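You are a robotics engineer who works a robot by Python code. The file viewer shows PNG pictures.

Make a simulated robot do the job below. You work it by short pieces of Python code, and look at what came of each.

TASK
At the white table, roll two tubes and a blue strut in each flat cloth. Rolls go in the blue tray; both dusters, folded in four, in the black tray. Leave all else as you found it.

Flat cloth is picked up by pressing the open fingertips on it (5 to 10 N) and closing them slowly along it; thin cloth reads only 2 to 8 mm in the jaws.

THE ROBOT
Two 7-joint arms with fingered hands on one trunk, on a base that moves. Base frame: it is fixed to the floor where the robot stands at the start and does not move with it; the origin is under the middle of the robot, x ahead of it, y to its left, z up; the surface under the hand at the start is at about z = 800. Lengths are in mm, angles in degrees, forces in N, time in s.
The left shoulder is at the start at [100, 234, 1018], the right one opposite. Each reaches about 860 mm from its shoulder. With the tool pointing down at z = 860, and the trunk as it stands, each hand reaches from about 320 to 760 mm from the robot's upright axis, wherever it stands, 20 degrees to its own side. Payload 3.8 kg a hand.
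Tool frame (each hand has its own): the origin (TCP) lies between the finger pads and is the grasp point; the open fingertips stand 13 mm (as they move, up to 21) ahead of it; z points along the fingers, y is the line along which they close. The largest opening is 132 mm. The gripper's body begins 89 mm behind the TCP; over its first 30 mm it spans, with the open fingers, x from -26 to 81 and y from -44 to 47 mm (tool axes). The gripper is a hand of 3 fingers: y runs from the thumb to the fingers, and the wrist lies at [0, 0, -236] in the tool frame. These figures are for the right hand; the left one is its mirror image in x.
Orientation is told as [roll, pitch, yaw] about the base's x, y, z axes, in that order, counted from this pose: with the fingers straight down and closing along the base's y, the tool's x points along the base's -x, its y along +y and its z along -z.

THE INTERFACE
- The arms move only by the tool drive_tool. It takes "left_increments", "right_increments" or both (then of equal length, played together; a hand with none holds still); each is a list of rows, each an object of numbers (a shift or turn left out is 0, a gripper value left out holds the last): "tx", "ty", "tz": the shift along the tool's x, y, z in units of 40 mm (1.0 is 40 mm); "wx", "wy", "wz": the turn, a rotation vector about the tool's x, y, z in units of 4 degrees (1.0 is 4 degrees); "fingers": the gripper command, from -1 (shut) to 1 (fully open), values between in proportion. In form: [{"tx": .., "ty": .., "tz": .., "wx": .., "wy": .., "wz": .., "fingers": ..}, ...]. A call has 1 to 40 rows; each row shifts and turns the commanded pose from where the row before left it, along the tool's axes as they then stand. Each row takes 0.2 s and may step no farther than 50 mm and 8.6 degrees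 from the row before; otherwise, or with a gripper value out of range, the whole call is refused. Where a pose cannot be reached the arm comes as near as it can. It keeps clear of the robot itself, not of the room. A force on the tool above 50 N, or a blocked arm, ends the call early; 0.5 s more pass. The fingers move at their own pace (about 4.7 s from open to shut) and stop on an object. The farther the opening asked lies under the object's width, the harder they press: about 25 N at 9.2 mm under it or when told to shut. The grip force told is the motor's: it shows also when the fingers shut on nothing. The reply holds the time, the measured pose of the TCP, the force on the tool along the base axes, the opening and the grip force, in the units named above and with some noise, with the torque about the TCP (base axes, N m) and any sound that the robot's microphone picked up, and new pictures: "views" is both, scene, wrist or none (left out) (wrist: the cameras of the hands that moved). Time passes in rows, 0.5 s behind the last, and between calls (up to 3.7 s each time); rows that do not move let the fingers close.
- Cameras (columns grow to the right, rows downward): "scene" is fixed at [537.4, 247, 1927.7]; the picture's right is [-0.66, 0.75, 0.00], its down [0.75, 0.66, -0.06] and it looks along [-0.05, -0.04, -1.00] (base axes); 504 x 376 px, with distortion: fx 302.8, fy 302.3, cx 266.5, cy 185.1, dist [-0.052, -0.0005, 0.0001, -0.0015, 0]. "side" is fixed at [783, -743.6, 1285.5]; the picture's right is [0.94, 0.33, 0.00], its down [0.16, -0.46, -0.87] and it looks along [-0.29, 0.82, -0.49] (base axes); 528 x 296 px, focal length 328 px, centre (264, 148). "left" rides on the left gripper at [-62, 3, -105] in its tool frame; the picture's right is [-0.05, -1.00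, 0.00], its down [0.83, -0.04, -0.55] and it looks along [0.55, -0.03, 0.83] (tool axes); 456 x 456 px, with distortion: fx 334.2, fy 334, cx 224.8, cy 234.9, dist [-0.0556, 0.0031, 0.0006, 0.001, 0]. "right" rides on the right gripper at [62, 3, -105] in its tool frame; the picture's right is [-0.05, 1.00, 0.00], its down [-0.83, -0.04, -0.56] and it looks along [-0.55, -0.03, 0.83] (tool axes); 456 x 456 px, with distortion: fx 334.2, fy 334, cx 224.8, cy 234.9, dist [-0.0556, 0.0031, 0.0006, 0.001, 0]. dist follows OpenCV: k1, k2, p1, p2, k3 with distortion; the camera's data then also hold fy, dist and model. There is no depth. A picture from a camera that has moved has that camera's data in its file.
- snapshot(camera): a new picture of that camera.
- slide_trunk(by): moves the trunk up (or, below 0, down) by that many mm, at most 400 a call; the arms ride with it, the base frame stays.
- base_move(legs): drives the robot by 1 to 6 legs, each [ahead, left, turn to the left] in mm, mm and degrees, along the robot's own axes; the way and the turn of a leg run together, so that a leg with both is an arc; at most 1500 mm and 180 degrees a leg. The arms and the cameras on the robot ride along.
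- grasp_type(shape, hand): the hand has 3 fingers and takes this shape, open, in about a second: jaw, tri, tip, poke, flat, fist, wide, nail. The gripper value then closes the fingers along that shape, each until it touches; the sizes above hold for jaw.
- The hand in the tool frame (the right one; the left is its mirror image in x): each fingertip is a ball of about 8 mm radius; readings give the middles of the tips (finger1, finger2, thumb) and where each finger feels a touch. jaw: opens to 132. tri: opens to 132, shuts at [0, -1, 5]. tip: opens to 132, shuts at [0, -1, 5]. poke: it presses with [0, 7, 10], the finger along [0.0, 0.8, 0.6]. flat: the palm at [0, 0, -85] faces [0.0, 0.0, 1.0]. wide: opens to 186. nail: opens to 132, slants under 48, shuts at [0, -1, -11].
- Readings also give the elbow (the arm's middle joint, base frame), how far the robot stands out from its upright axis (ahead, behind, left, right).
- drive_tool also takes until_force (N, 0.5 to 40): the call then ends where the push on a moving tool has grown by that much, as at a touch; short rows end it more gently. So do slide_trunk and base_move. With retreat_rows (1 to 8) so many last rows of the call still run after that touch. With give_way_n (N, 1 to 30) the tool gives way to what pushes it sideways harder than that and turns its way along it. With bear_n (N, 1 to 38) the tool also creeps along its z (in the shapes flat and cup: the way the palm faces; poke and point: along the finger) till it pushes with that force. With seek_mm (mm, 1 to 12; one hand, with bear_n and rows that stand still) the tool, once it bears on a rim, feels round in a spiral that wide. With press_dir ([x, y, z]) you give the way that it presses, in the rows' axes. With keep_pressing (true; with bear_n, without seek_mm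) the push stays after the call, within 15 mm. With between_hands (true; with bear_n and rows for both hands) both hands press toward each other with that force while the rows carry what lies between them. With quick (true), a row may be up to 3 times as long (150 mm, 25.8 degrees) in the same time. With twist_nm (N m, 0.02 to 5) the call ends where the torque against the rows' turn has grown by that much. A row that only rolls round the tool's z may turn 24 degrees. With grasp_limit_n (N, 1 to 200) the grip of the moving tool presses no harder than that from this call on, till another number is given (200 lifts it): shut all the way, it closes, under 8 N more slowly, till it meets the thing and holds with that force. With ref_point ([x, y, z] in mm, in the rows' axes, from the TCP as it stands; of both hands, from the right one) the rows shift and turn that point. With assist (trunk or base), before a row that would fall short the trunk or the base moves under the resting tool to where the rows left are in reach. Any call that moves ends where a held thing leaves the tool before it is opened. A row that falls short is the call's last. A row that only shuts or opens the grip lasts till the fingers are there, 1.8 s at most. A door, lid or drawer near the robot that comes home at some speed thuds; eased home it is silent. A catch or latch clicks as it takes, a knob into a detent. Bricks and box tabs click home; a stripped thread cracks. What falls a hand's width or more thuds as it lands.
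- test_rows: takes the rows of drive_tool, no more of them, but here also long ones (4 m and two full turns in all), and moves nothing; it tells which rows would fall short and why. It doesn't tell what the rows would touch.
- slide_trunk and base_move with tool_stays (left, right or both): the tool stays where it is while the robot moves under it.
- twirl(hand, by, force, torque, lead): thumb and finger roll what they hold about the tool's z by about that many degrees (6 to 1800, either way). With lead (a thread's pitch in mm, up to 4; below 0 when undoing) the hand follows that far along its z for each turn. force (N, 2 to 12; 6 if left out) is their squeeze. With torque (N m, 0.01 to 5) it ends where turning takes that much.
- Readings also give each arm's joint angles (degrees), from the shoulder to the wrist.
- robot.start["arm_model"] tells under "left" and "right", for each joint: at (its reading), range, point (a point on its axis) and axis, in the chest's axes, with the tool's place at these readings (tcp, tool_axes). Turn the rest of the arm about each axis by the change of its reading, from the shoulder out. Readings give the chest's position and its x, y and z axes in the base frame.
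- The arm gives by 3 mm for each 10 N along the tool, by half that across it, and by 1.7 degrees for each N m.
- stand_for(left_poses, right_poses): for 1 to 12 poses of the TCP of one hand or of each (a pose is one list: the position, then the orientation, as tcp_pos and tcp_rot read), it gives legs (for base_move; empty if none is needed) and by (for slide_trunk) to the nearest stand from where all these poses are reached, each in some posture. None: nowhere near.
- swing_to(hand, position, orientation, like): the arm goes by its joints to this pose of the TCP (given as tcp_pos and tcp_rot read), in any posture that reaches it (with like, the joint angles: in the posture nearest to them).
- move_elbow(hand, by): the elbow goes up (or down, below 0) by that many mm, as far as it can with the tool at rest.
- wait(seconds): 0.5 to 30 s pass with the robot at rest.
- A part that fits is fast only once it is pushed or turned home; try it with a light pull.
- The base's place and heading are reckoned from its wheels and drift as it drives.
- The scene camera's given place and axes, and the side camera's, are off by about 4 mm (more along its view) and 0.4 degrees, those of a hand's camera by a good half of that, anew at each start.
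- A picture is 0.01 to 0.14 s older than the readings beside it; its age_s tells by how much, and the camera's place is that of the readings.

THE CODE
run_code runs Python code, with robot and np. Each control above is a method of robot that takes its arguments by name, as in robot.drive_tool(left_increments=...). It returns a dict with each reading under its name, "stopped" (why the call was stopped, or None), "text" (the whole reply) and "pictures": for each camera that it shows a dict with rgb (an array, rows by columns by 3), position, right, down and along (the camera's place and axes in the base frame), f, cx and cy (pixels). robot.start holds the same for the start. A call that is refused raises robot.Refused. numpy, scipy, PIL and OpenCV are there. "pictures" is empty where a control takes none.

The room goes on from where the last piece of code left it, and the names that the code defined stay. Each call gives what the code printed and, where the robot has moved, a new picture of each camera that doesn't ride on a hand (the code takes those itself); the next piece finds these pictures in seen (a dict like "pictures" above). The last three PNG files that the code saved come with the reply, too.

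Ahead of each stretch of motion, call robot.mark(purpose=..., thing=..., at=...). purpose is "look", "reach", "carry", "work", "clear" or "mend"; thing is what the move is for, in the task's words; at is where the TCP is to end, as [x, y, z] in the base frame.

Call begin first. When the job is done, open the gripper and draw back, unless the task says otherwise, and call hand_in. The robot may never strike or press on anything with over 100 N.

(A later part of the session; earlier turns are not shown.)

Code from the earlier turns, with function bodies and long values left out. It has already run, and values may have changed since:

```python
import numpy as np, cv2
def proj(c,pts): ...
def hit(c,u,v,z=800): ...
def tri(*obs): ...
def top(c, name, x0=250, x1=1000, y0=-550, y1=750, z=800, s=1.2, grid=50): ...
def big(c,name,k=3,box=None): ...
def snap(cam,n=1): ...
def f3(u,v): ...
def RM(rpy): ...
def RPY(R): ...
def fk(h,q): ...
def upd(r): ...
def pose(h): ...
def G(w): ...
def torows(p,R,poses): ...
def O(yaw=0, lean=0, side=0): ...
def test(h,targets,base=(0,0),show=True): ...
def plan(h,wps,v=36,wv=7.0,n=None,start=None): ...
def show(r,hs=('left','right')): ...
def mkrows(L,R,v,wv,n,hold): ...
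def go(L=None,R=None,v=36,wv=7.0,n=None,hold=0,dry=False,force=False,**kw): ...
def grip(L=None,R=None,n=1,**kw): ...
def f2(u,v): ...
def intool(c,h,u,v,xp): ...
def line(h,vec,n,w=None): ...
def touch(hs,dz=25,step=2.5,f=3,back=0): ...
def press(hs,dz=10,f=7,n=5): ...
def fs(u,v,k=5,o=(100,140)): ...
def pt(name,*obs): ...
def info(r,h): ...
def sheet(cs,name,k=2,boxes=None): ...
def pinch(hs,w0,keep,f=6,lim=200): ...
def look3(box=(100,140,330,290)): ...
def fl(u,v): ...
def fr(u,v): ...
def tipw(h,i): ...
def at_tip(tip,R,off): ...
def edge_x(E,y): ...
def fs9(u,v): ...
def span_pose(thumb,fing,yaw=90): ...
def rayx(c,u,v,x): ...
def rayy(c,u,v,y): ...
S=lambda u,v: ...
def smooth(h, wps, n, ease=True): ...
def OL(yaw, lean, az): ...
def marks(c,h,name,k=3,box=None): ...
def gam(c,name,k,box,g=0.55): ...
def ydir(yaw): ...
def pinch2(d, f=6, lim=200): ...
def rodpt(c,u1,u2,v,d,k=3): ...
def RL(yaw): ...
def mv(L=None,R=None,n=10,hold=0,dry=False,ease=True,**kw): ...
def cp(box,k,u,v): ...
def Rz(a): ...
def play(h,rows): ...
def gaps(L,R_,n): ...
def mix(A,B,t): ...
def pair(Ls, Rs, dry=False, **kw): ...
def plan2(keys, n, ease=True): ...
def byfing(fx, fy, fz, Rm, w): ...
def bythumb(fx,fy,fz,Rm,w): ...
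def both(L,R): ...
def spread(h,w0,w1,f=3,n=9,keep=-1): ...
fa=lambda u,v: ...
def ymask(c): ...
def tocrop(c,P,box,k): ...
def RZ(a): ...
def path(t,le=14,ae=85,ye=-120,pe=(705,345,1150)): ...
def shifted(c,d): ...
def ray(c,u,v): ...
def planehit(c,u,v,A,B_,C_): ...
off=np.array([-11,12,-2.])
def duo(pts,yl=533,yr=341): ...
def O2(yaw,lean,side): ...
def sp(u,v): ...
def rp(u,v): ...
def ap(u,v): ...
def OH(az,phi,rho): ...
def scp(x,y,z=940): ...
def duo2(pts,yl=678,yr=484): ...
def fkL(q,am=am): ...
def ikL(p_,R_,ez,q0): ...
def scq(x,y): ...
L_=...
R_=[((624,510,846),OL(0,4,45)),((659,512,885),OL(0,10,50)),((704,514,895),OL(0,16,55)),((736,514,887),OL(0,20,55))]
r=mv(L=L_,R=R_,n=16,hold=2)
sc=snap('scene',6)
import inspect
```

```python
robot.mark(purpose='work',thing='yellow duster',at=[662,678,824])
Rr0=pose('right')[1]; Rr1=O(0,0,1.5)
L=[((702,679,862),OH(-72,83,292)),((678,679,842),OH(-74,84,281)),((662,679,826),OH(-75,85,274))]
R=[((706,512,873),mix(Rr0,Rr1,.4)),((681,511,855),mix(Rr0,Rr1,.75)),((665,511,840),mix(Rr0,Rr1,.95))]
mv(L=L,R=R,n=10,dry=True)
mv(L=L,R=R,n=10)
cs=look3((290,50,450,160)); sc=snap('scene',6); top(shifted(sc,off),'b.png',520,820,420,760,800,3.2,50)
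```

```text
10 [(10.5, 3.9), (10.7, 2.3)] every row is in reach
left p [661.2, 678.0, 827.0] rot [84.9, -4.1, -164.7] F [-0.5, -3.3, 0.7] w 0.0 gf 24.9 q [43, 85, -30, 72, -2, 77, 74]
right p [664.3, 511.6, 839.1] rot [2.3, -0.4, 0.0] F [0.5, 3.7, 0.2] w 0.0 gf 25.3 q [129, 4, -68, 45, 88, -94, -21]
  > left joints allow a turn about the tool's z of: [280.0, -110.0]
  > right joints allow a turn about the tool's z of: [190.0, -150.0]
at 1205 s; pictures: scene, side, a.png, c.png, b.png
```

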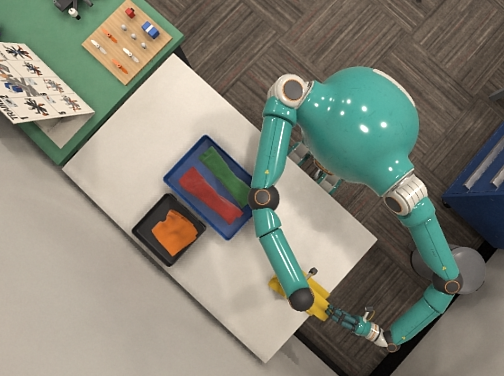

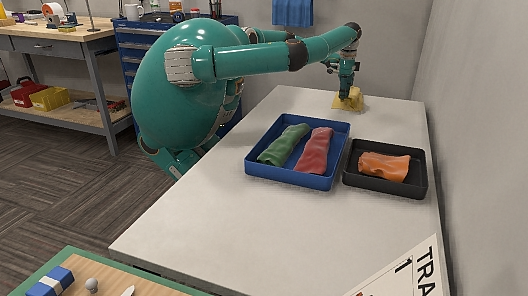

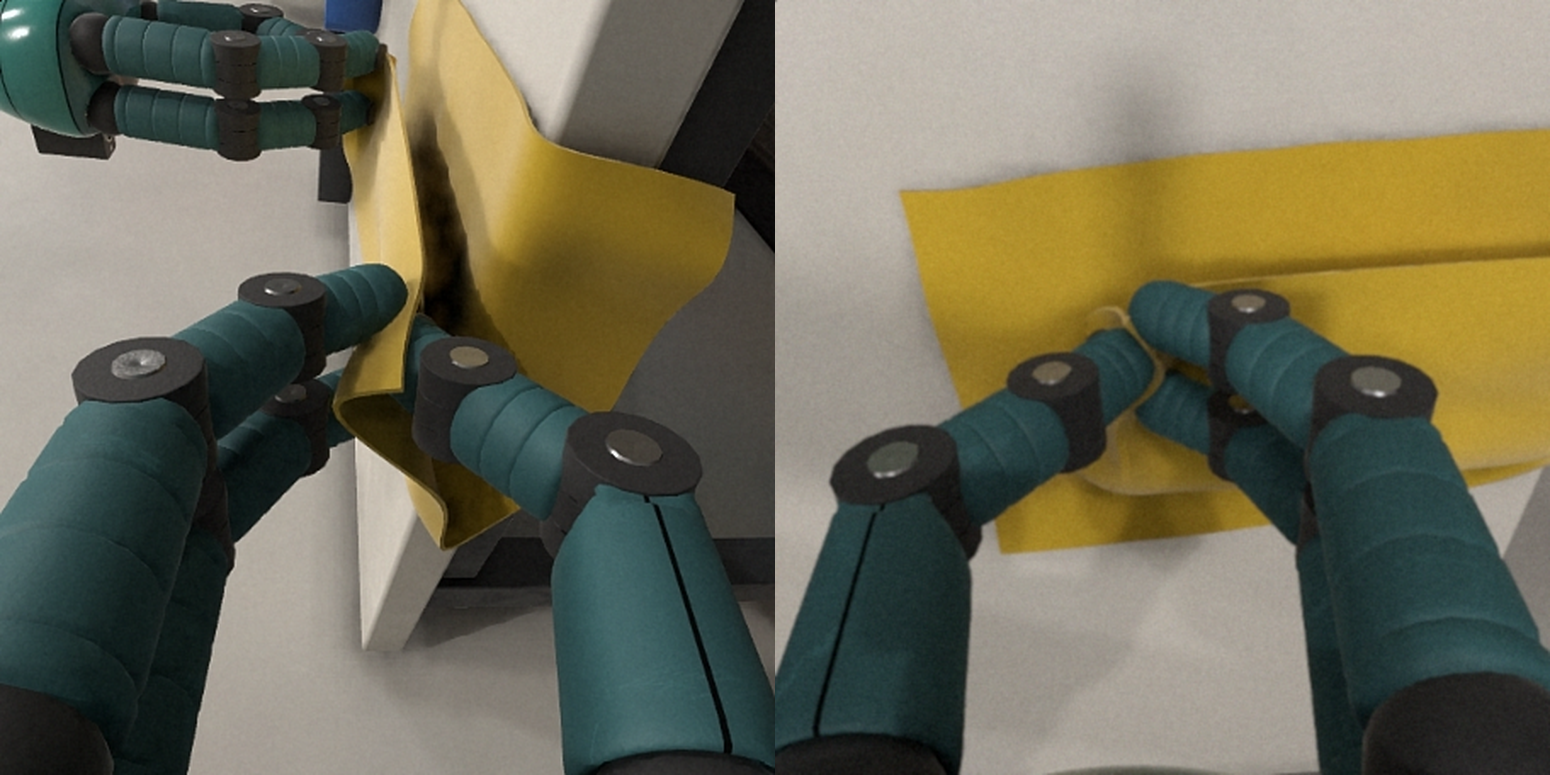

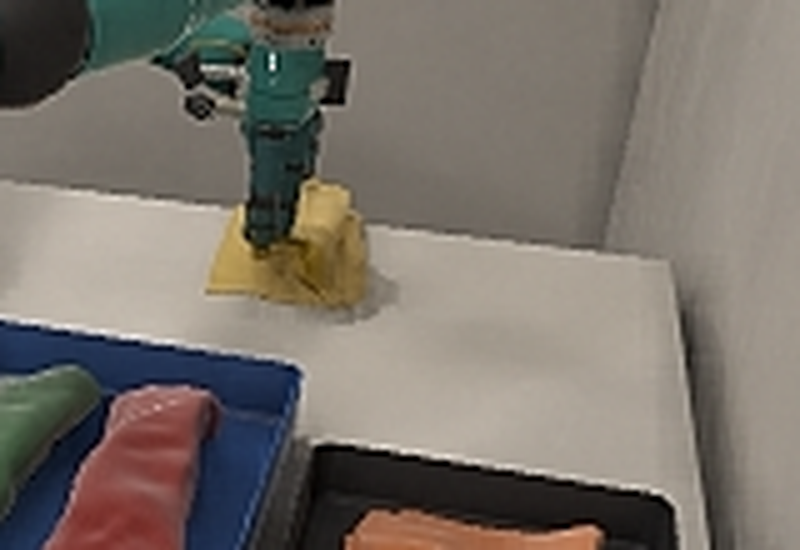

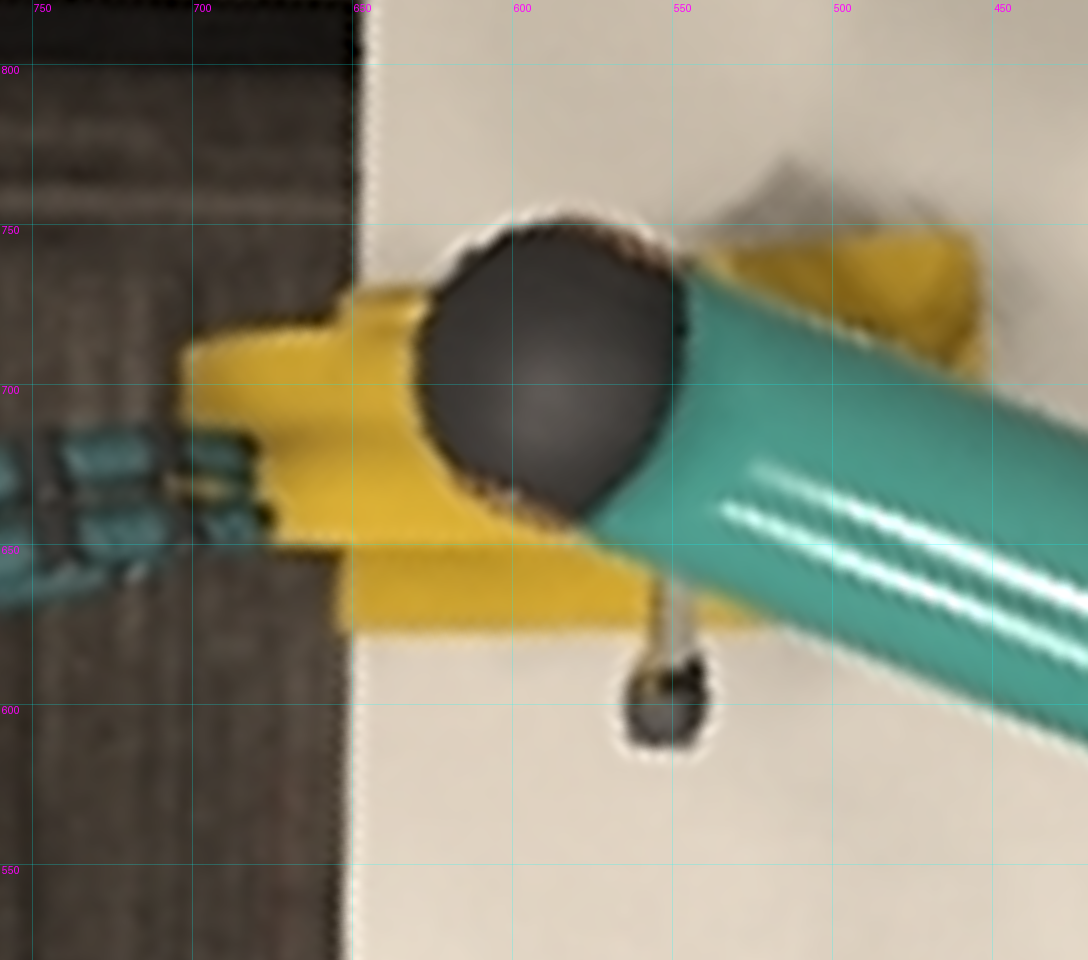

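```python
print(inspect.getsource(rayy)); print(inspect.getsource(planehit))
cl=cs[0]
for (u,v) in [(402,390),(345,397),(335,415),(375,455),(440,505),(443,548),(520,515),(735,195),(620,392),(540,143)]:
    uu,vv=u/1.7,v/1.7
    d=ray(cl,uu,vv); p=np.array(cl['position'])
    print((u,v),[np.round(p+d*(yy-p[1])/d[1],0).tolist() for yy in (695,680,660,652)])
big(cl,'a.png',3.2,(130,100,456,380))
```

```text
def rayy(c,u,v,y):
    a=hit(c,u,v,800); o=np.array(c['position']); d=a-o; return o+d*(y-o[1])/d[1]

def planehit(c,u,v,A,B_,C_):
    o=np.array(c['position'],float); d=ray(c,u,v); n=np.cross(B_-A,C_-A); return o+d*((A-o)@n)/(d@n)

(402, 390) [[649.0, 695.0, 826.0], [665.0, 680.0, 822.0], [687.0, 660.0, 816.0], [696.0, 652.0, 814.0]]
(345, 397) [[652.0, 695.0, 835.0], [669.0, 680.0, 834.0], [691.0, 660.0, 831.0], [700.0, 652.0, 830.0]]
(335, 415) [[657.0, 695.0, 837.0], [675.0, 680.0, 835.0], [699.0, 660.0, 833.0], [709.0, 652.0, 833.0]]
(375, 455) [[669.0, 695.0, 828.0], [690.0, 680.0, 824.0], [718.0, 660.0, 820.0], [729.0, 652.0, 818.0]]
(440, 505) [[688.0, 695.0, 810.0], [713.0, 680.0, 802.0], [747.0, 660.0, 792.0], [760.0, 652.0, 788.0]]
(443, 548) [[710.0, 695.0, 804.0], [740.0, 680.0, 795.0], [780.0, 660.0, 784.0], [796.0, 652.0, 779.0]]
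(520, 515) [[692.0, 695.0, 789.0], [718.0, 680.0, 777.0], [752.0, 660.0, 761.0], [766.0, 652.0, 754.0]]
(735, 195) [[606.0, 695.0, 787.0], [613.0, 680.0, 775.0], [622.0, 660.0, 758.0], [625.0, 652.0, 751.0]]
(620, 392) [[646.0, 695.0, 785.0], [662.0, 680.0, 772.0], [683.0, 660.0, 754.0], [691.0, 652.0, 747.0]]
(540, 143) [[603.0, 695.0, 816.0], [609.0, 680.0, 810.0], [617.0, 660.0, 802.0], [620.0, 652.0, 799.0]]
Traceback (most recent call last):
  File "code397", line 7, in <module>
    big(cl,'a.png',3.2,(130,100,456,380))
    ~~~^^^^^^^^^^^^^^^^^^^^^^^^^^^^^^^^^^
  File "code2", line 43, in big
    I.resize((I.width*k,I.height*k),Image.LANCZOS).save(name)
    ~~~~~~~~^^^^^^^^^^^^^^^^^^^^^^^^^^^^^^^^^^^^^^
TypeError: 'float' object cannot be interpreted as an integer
at 1205 s; pictures: none, as the robot has not moved
```

```python
robot.mark(purpose='work',thing='yellow duster',at=[641,678,807])
L=[((648,679,816),OH(-76,86,271)),((641,679,808),OH(-77,86,270))]
R=[((654,511.5,831),O(0,0,1.5)),((648,511.5,823),O(0,0,1.5))]
mv(L=L,R=R,n=7)
cs=look3((290,50,450,160)); sc=snap('scene',6); top(shifted(sc,off),'b.png',520,820,420,760,800,3.2,50)
```

```text
left p [641.0, 679.0, 807.4] rot [86.0, 0.1, -166.8] F [0.1, -3.4, 1.3] w 0.0 gf 24.9 q [40, 83, -28, 72, -2, 80, 67]
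right p [647.9, 512.2, 823.6] rot [1.6, -0.3, 0.1] F [0.3, 4.1, -0.3] w 0.0 gf 25.6 q [127, 5, -69, 50, 87, -94, -17]
  > left joints allow a turn about the tool's z of: [280.0, -120.0]
  > right joints allow a turn about the tool's z of: [190.0, -150.0]
at 1207 s; pictures: scene, side, a.png, c.png, b.png
```

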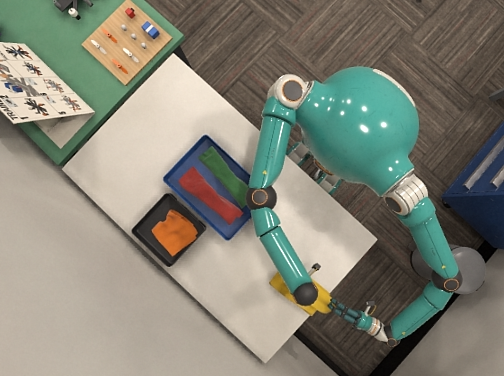

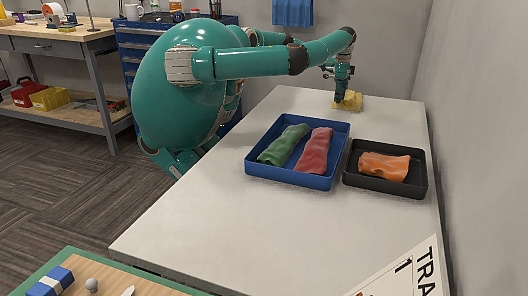

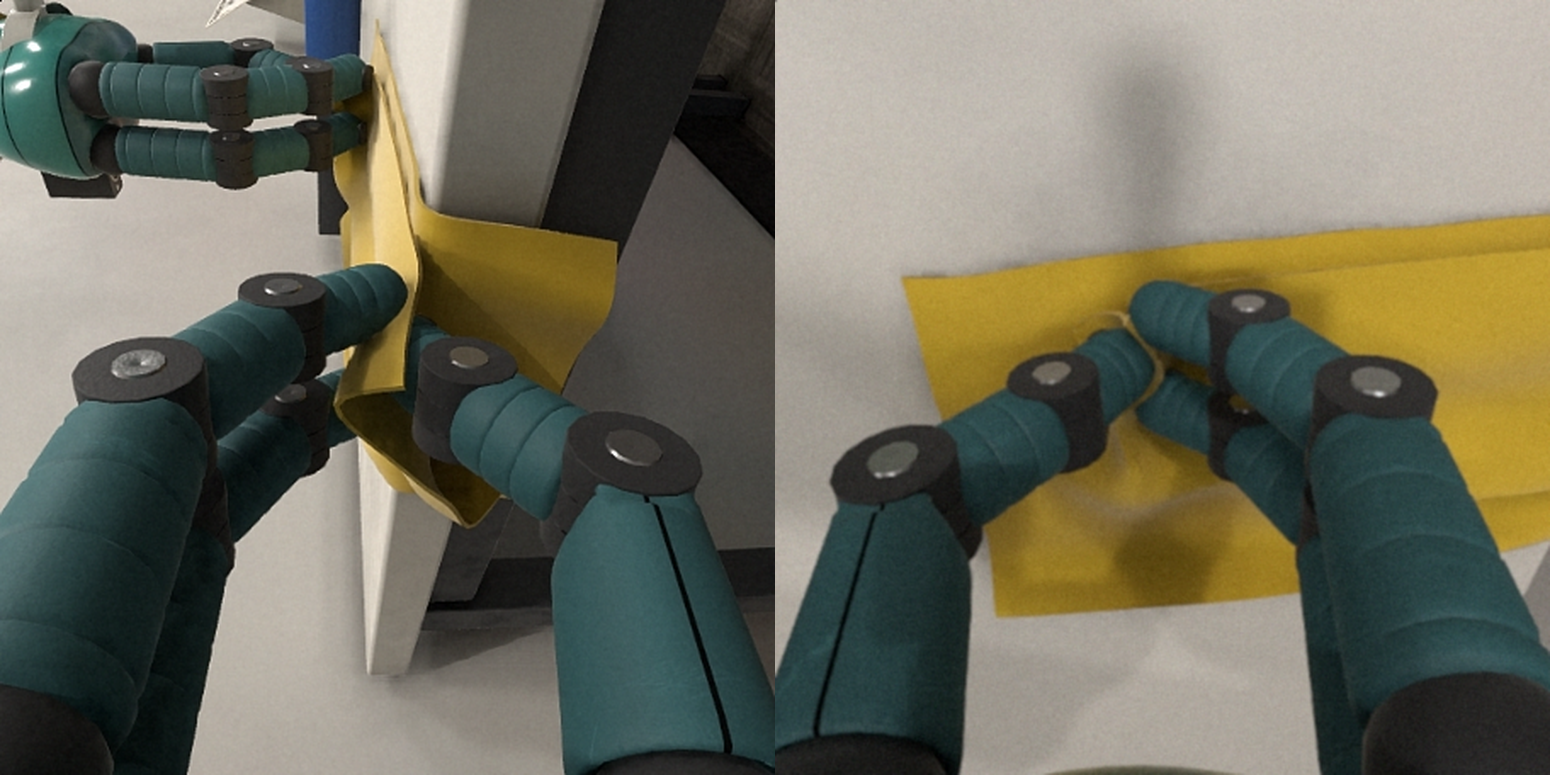

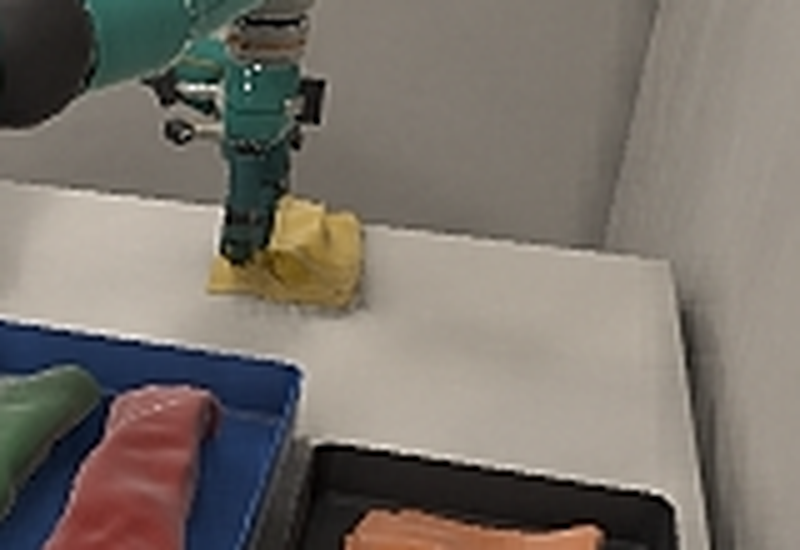

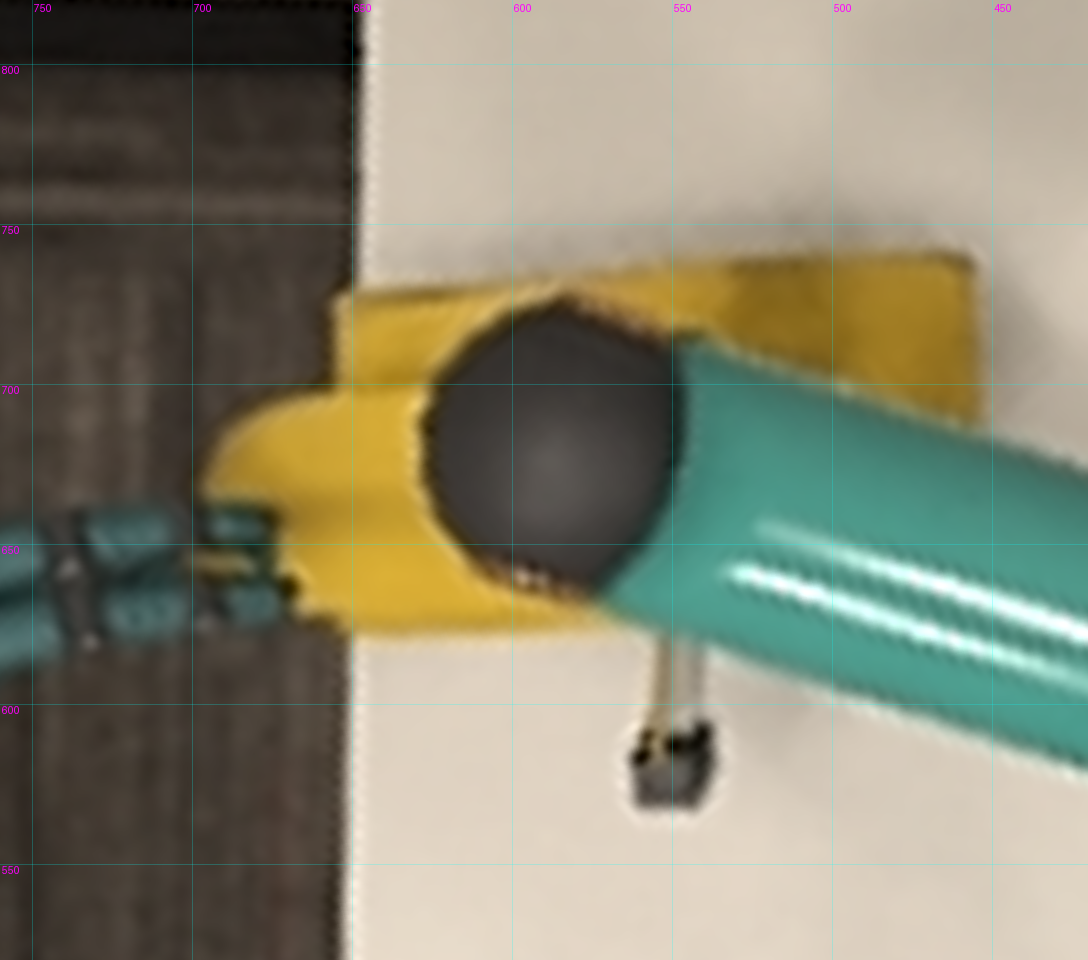

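```python
robot.mark(purpose='clear',thing='yellow duster',at=[647,496,820])
r=upd(robot.drive_tool(right_increments=line('right',[-1,1.5,-3],2)+[{}]*2,bear_n=2.5)); show(r,['right'])
r=spread('right',0,34,f=2.5,n=8,keep=1)
cs=look3((290,50,450,160)); sc=snap('scene',6); top(shifted(sc,off),'b.png',520,820,420,760,800,3.2,50)
```

```text
right p [647.4, 513.4, 819.7] rot [1.6, -0.4, 0.1] F [1.3, 2.5, 4.2] w 0.0 gf 24.9 q [127, 5, -69, 50, 87, -93, -17]
  > right joints allow a turn about the tool's z of: [190.0, -150.0]
right p [648.0, 496.0, 817.8] rot [1.6, -0.3, 0.1] F [0.5, 1.0, 0.5] w 28.3 gf 4.3 q [125, 8, -69, 56, 87, -94, -15]
  > right joints allow a turn about the tool's z of: [190.0, -150.0]
at 1211 s; pictures: scene, side, a.png, c.png, b.png
```

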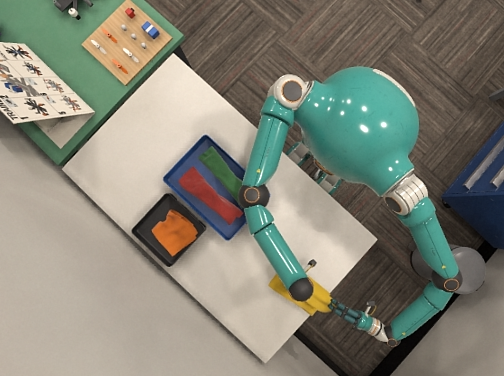

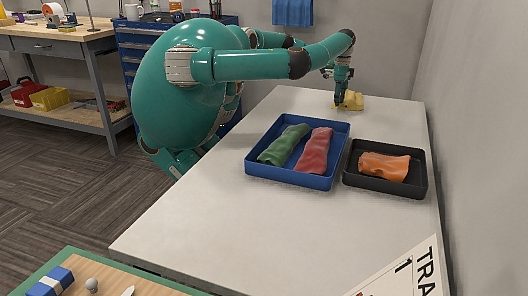

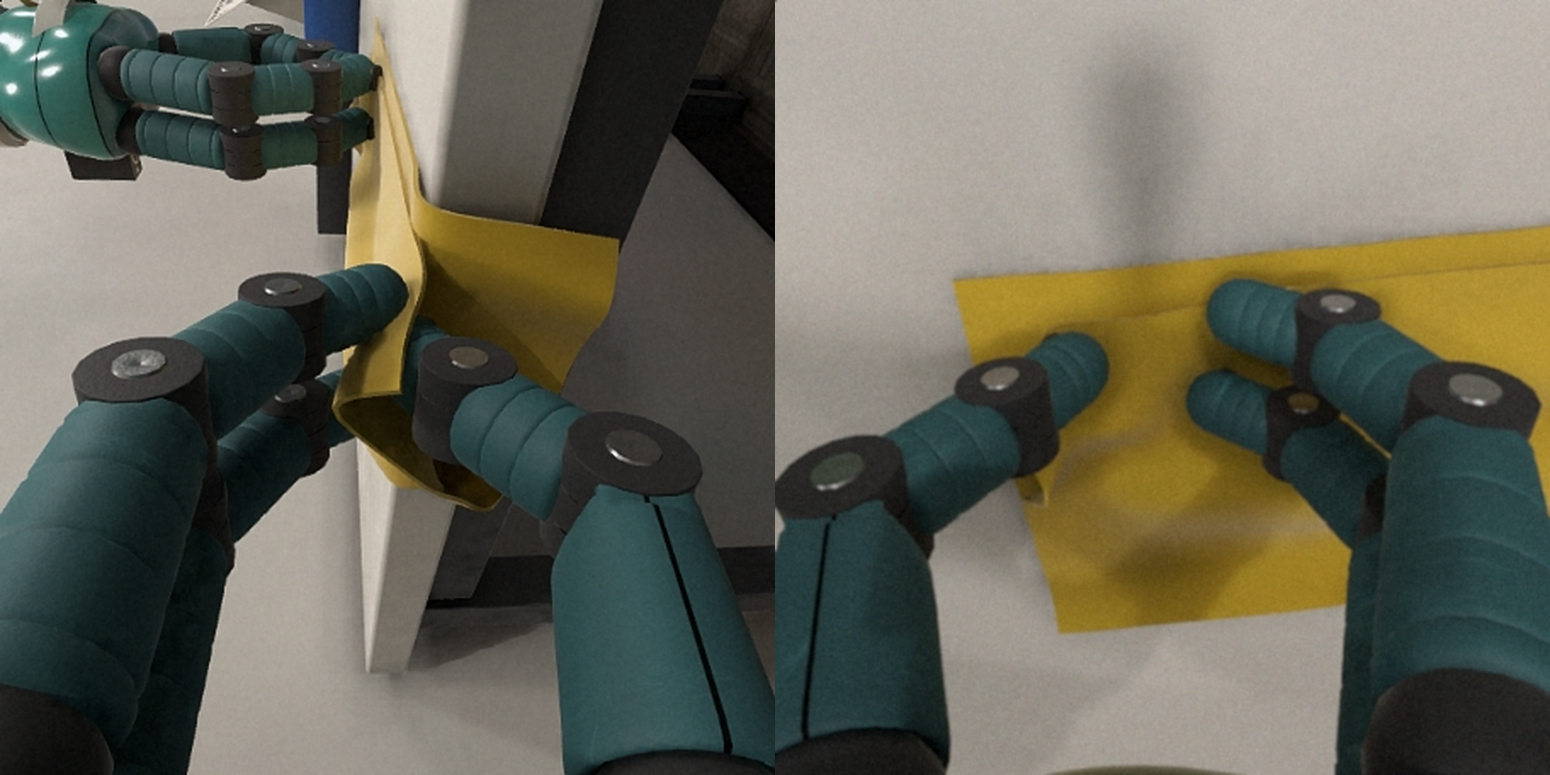

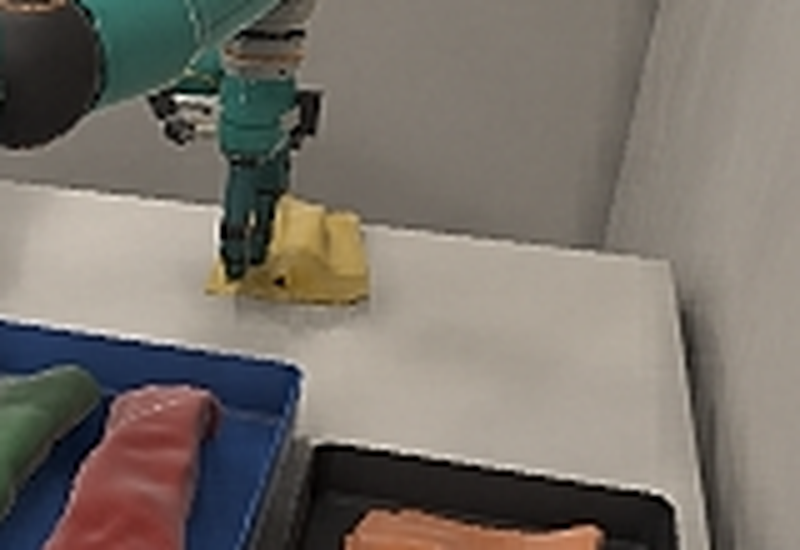

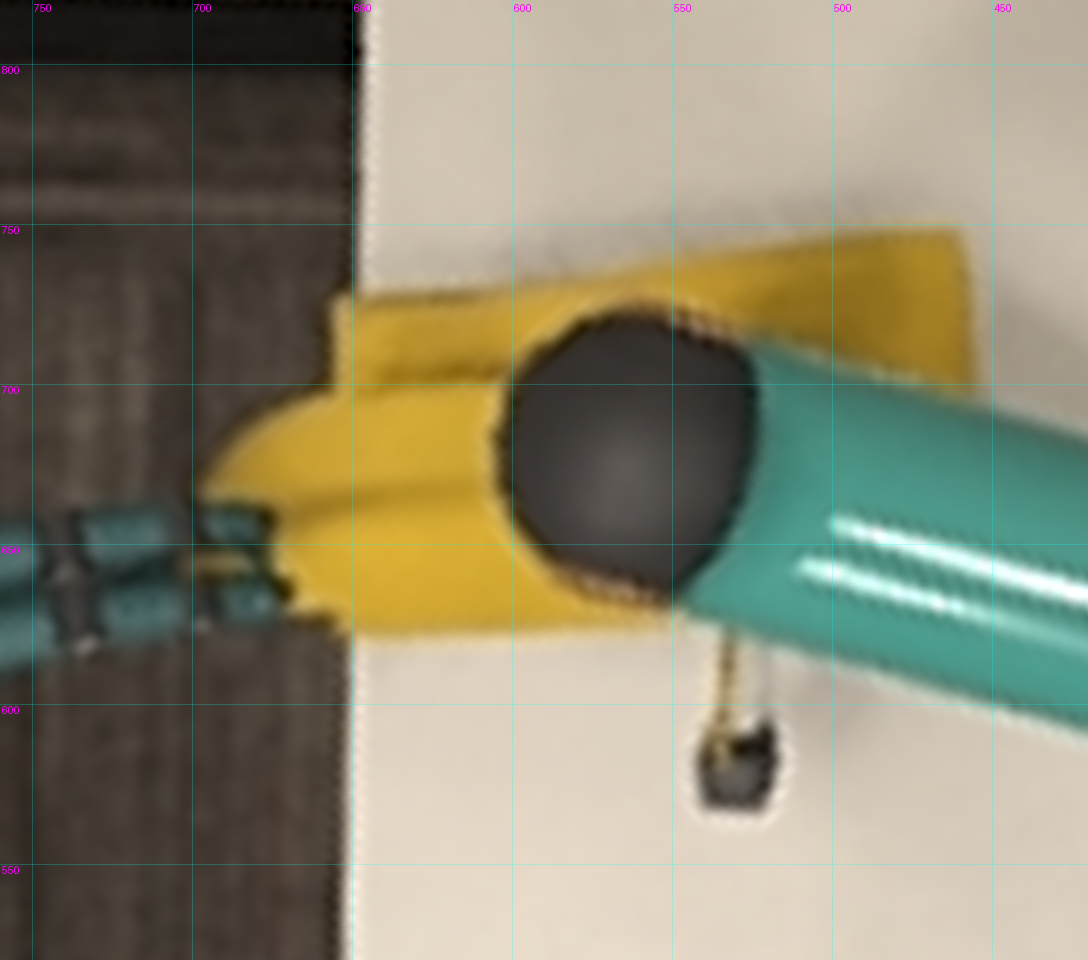

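```python
robot.mark(purpose='work',thing='yellow duster',at=[640,675,788])
RL=OH(-77,90,270)
mv(L=[((640,678,797),OH(-77,88,270)),((640,674,787),RL)],n=5)
robot.mark(purpose='clear',thing='yellow duster',at=[640,470,885])
mv(R=[((648,495,835),O(0,0,1.5)),((645,470,885),O(0,0,1.5))],n=6)
cs=look3((290,50,450,160)); sc=snap('scene',6); top(shifted(sc,off),'b.png',520,820,420,760,800,3.2,50)
```

```text
left p [640.2, 674.2, 789.2] rot [90.1, 0.2, -167.0] F [-0.2, 0.1, 5.2] w 0.0 gf 25.0 q [41, 78, -29, 68, -3, 83, 65]
  > left joints allow a turn about the tool's z of: [270.0, -120.0]
right p [645.3, 469.9, 883.9] rot [1.4, -0.1, 0.1] F [0.8, 0.2, -0.4] w 32.5 gf 0.1 q [129, 14, -64, 62, 90, -100, -14]
  > right joints allow a turn about the tool's z of: [180.0, -150.0]
at 1214 s; pictures: scene, side, a.png, c.png, b.png
```

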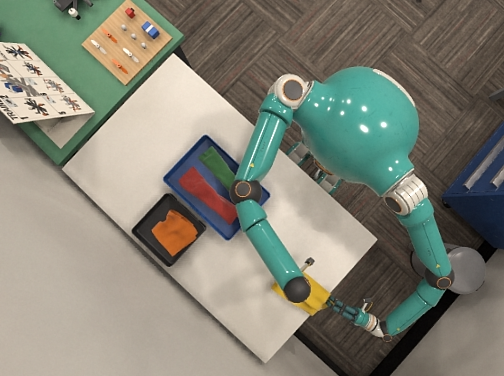

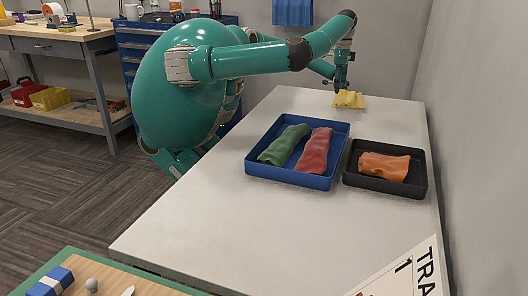

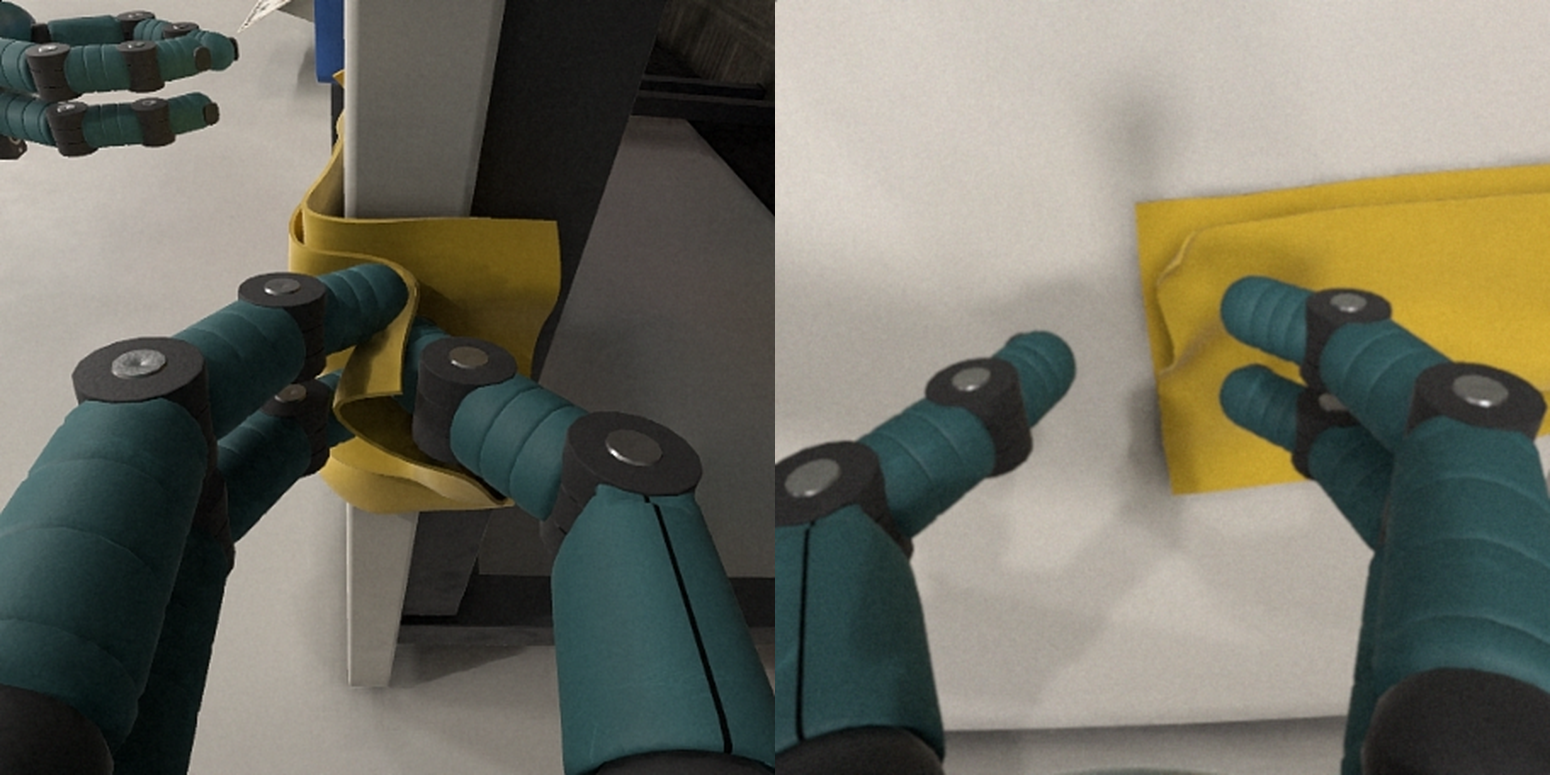

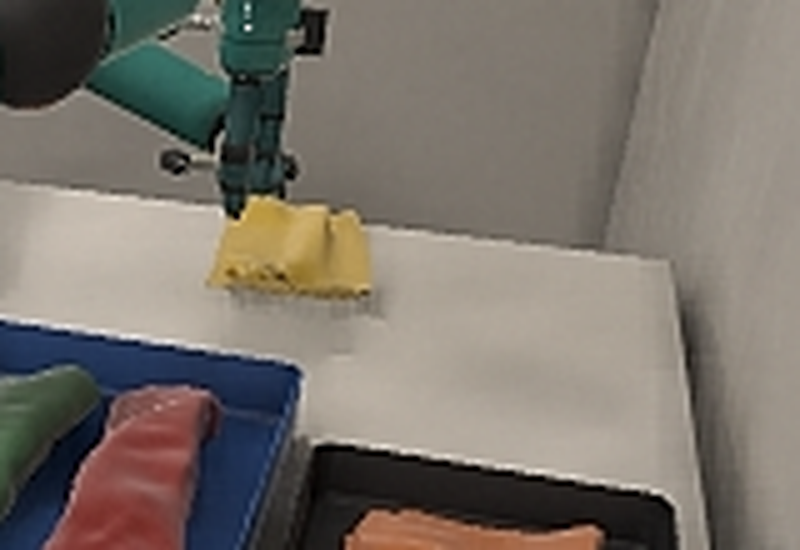

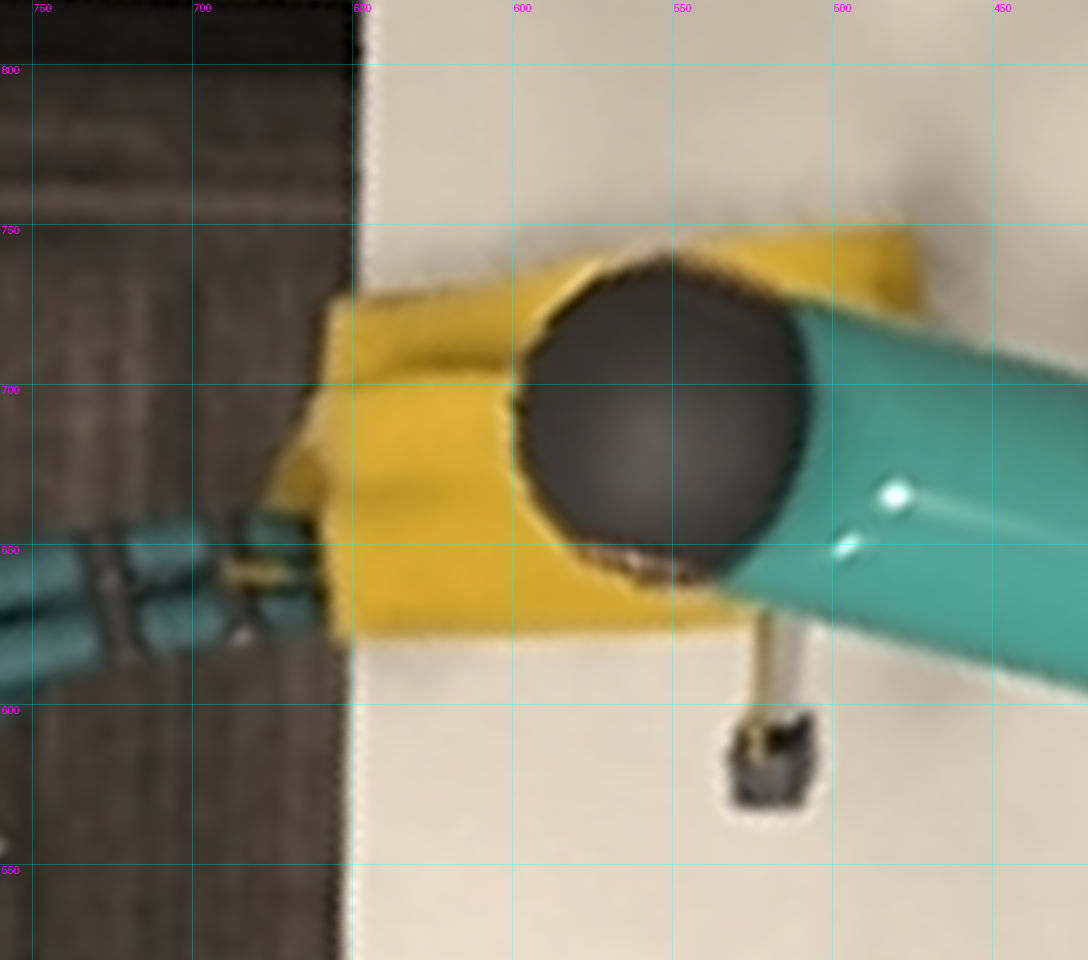

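```python
robot.mark(purpose='clear',thing='yellow duster',at=[660,722,780])
p,R_=pose('left')
L=[((640,677,789),R_,14),((641,686,787),R_,26),((645,705,785),OH(-77,88,270),40),((660,724,780),OH(-78,86,270),56)]
R=[((650,440,895),O(15,0,1.5),32),((655,405,905),O(35,0,0),32),((660,370,912),O(55,0,0),32),((660,340,915),O(70,0,0),32)]
mv(L=L,R=R,n=13,dry=True)
mv(L=L,R=R,n=13)
cs=look3((290,50,450,160)); sc=snap('scene',6); top(shifted(sc,off),'b.png',520,820,420,760,800,3.2,50)
```

```text
13 [(5.5, 0.5), (12.1, 6.7)] every row is in reach
left p [659.8, 724.1, 779.5] rot [86.3, 0.2, -168.2] F [-0.6, -0.2, 1.0] w 55.4 gf 0.1 q [53, 74, -34, 47, -10, 96, 68]
right p [659.2, 339.6, 915.4] rot [0.1, 0.1, 69.8] F [0.8, 0.5, -0.5] w 31.1 gf 0.1 q [128, 37, -67, 82, 99, -102, -84]
  > left joints allow a turn about the tool's z of: [260.0, -110.0]
  > right joints allow a turn about the tool's z of: [260.0, -80.0]
at 1217 s; pictures: scene, side, a.png, c.png, b.png
```

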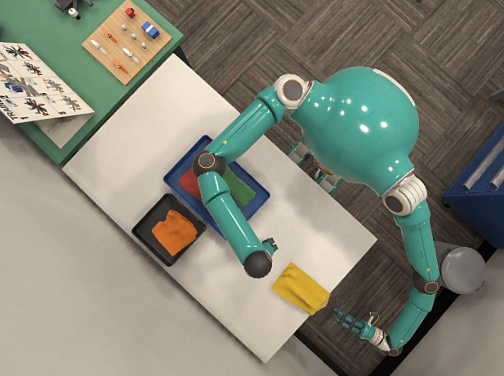

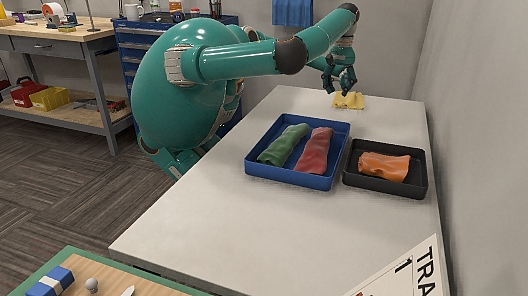

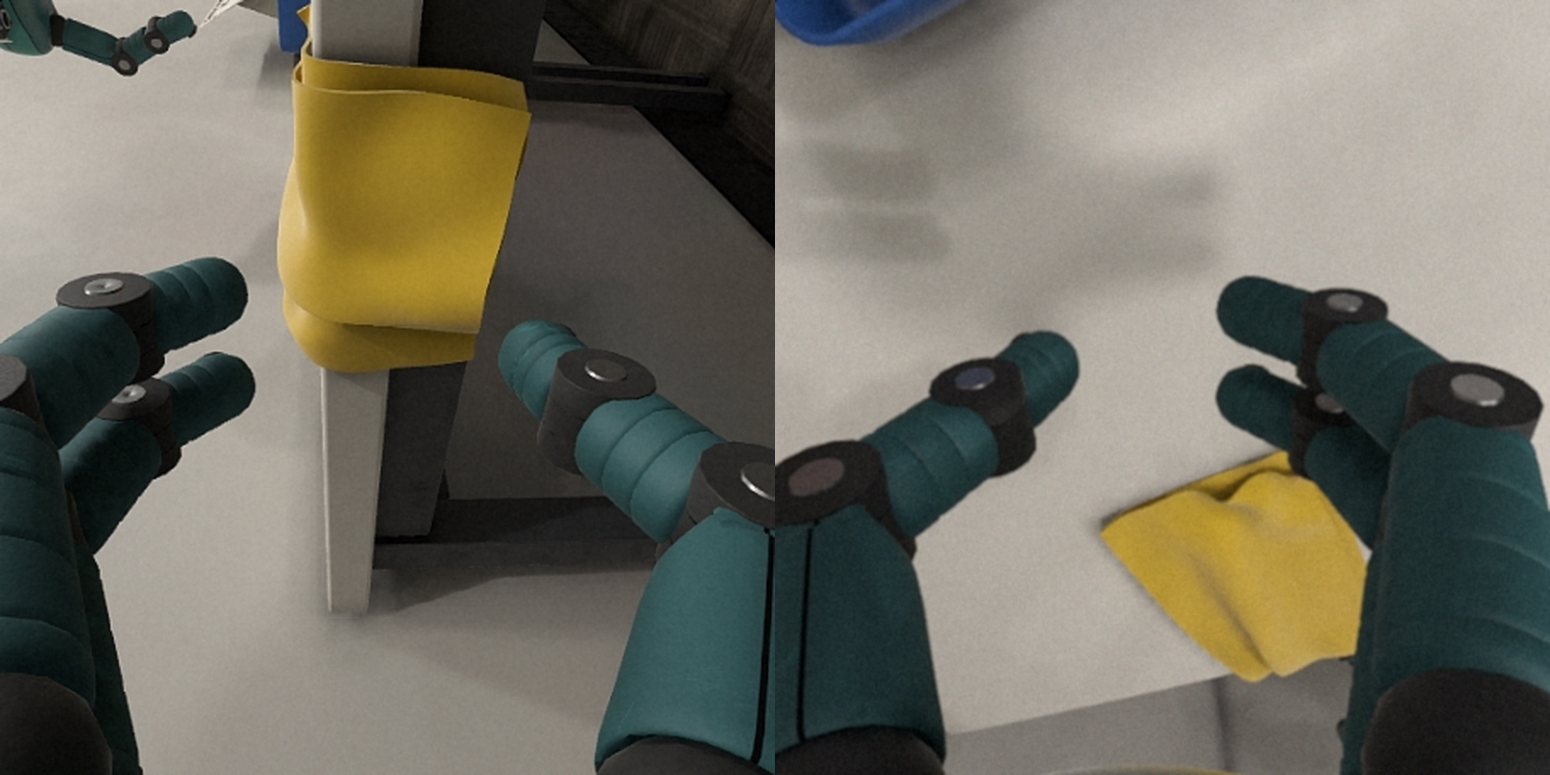

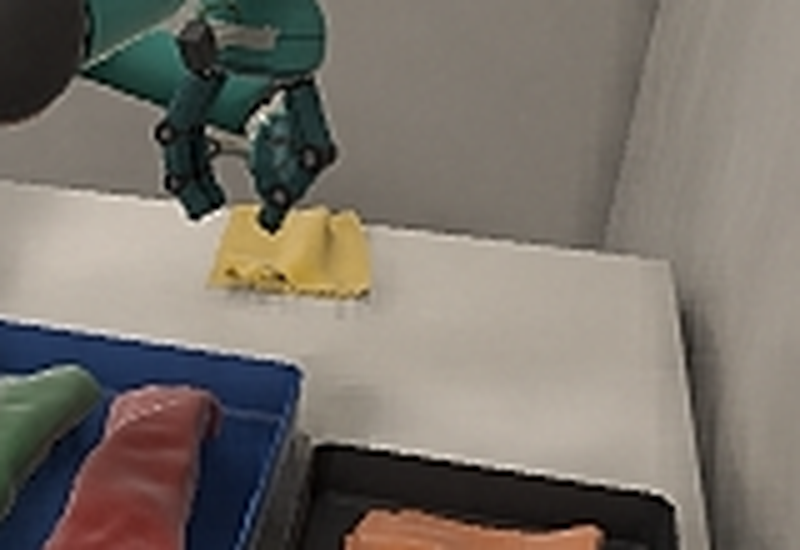

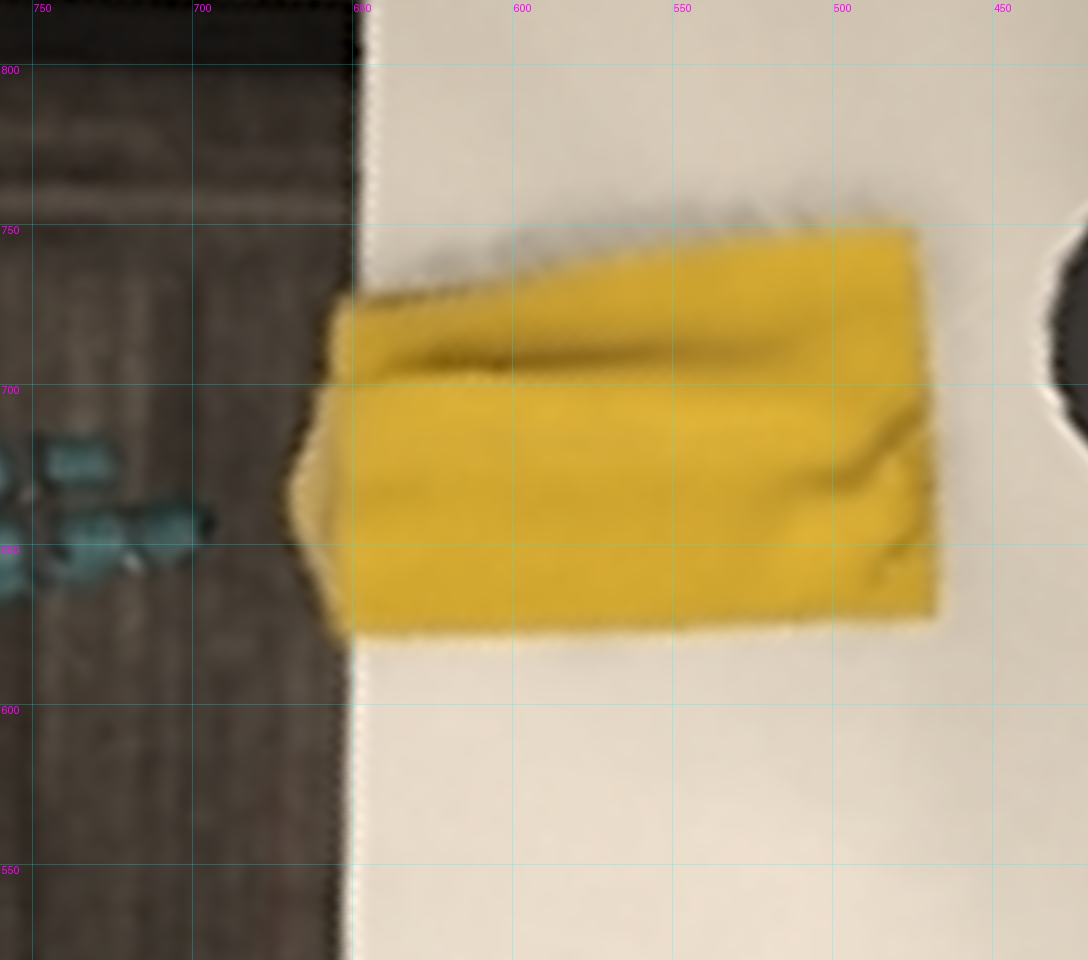

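```python
cl=cs[0]
for (u,v) in [(523,82),(531,113),(505,220),(488,285),(478,331),(472,360),(300,70),(278,250),(322,366),(312,30),(385,370),(415,30)]:
    uu,vv=u/1.7,v/1.7
    d=ray(cl,uu,vv); p=np.array(cl['position'])
    print((u,v),[np.round(p+d*(yy-p[1])/d[1],0).tolist() for yy in (670,660,655,651)])
print([np.round(tipw('left',i),1) for i in range(3)])
```

```text
(523, 82) [[617.0, 670.0, 746.0], [619.0, 660.0, 743.0], [621.0, 655.0, 741.0], [622.0, 651.0, 740.0]]
(531, 113) [[623.0, 670.0, 742.0], [627.0, 660.0, 739.0], [628.0, 655.0, 737.0], [630.0, 651.0, 736.0]]
(505, 220) [[652.0, 670.0, 743.0], [657.0, 660.0, 740.0], [660.0, 655.0, 738.0], [662.0, 651.0, 737.0]]
(488, 285) [[674.0, 670.0, 743.0], [681.0, 660.0, 740.0], [684.0, 655.0, 739.0], [687.0, 651.0, 737.0]]
(478, 331) [[692.0, 670.0, 743.0], [700.0, 660.0, 740.0], [704.0, 655.0, 738.0], [707.0, 651.0, 737.0]]
(472, 360) [[704.0, 670.0, 743.0], [713.0, 660.0, 740.0], [718.0, 655.0, 738.0], [721.0, 651.0, 737.0]]
(300, 70) [[617.0, 670.0, 798.0], [619.0, 660.0, 799.0], [621.0, 655.0, 799.0], [622.0, 651.0, 799.0]]
(278, 250) [[664.0, 670.0, 806.0], [670.0, 660.0, 807.0], [673.0, 655.0, 808.0], [675.0, 651.0, 808.0]]
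(322, 366) [[708.0, 670.0, 794.0], [717.0, 660.0, 794.0], [721.0, 655.0, 795.0], [725.0, 651.0, 795.0]]
(312, 30) [[608.0, 670.0, 795.0], [610.0, 660.0, 796.0], [611.0, 655.0, 796.0], [612.0, 651.0, 796.0]]
(385, 370) [[709.0, 670.0, 773.0], [719.0, 660.0, 771.0], [723.0, 655.0, 771.0], [727.0, 651.0, 770.0]]
(415, 30) [[607.0, 670.0, 773.0], [609.0, 660.0, 771.0], [610.0, 655.0, 771.0], [611.0, 651.0, 770.0]]
[array([649.6, 714.8, 813.9]), array([673.3, 719.6, 814.2]), array([660.1, 722.3, 743. ])]
at 1217 s; pictures: none, as the robot has not moved
```

```python
robot.mark(purpose='reach',thing='yellow duster',at=[675,688,798])
RS=OH(-78,86,270)
L=[bythumb(670,705,728,RS,80),bythumb(675,682,724,RS,88),bythumb(675,662,724,RS,88)]
mv(L=L,n=9,dry=True)
mv(L=L,n=9)
print([np.round(tipw('left',i),1) for i in range(3)])
cs=look3((290,50,450,160))
```

```text
9 [(9.2, 0.2)] every row is in reach
left p [675.7, 662.3, 777.3] rot [85.9, -0.1, -167.7] F [-0.2, -0.1, 1.1] w 83.8 gf 0.1 q [50, 74, -33, 62, -10, 82, 69]
  > left joints allow a turn about the tool's z of: [270.0, -110.0]
[array([666.2, 651.5, 828.2]), array([689.6, 656.4, 828.3]), array([675.4, 661.5, 723.9])]
at 1219 s; pictures: scene, side, a.png, c.png
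```

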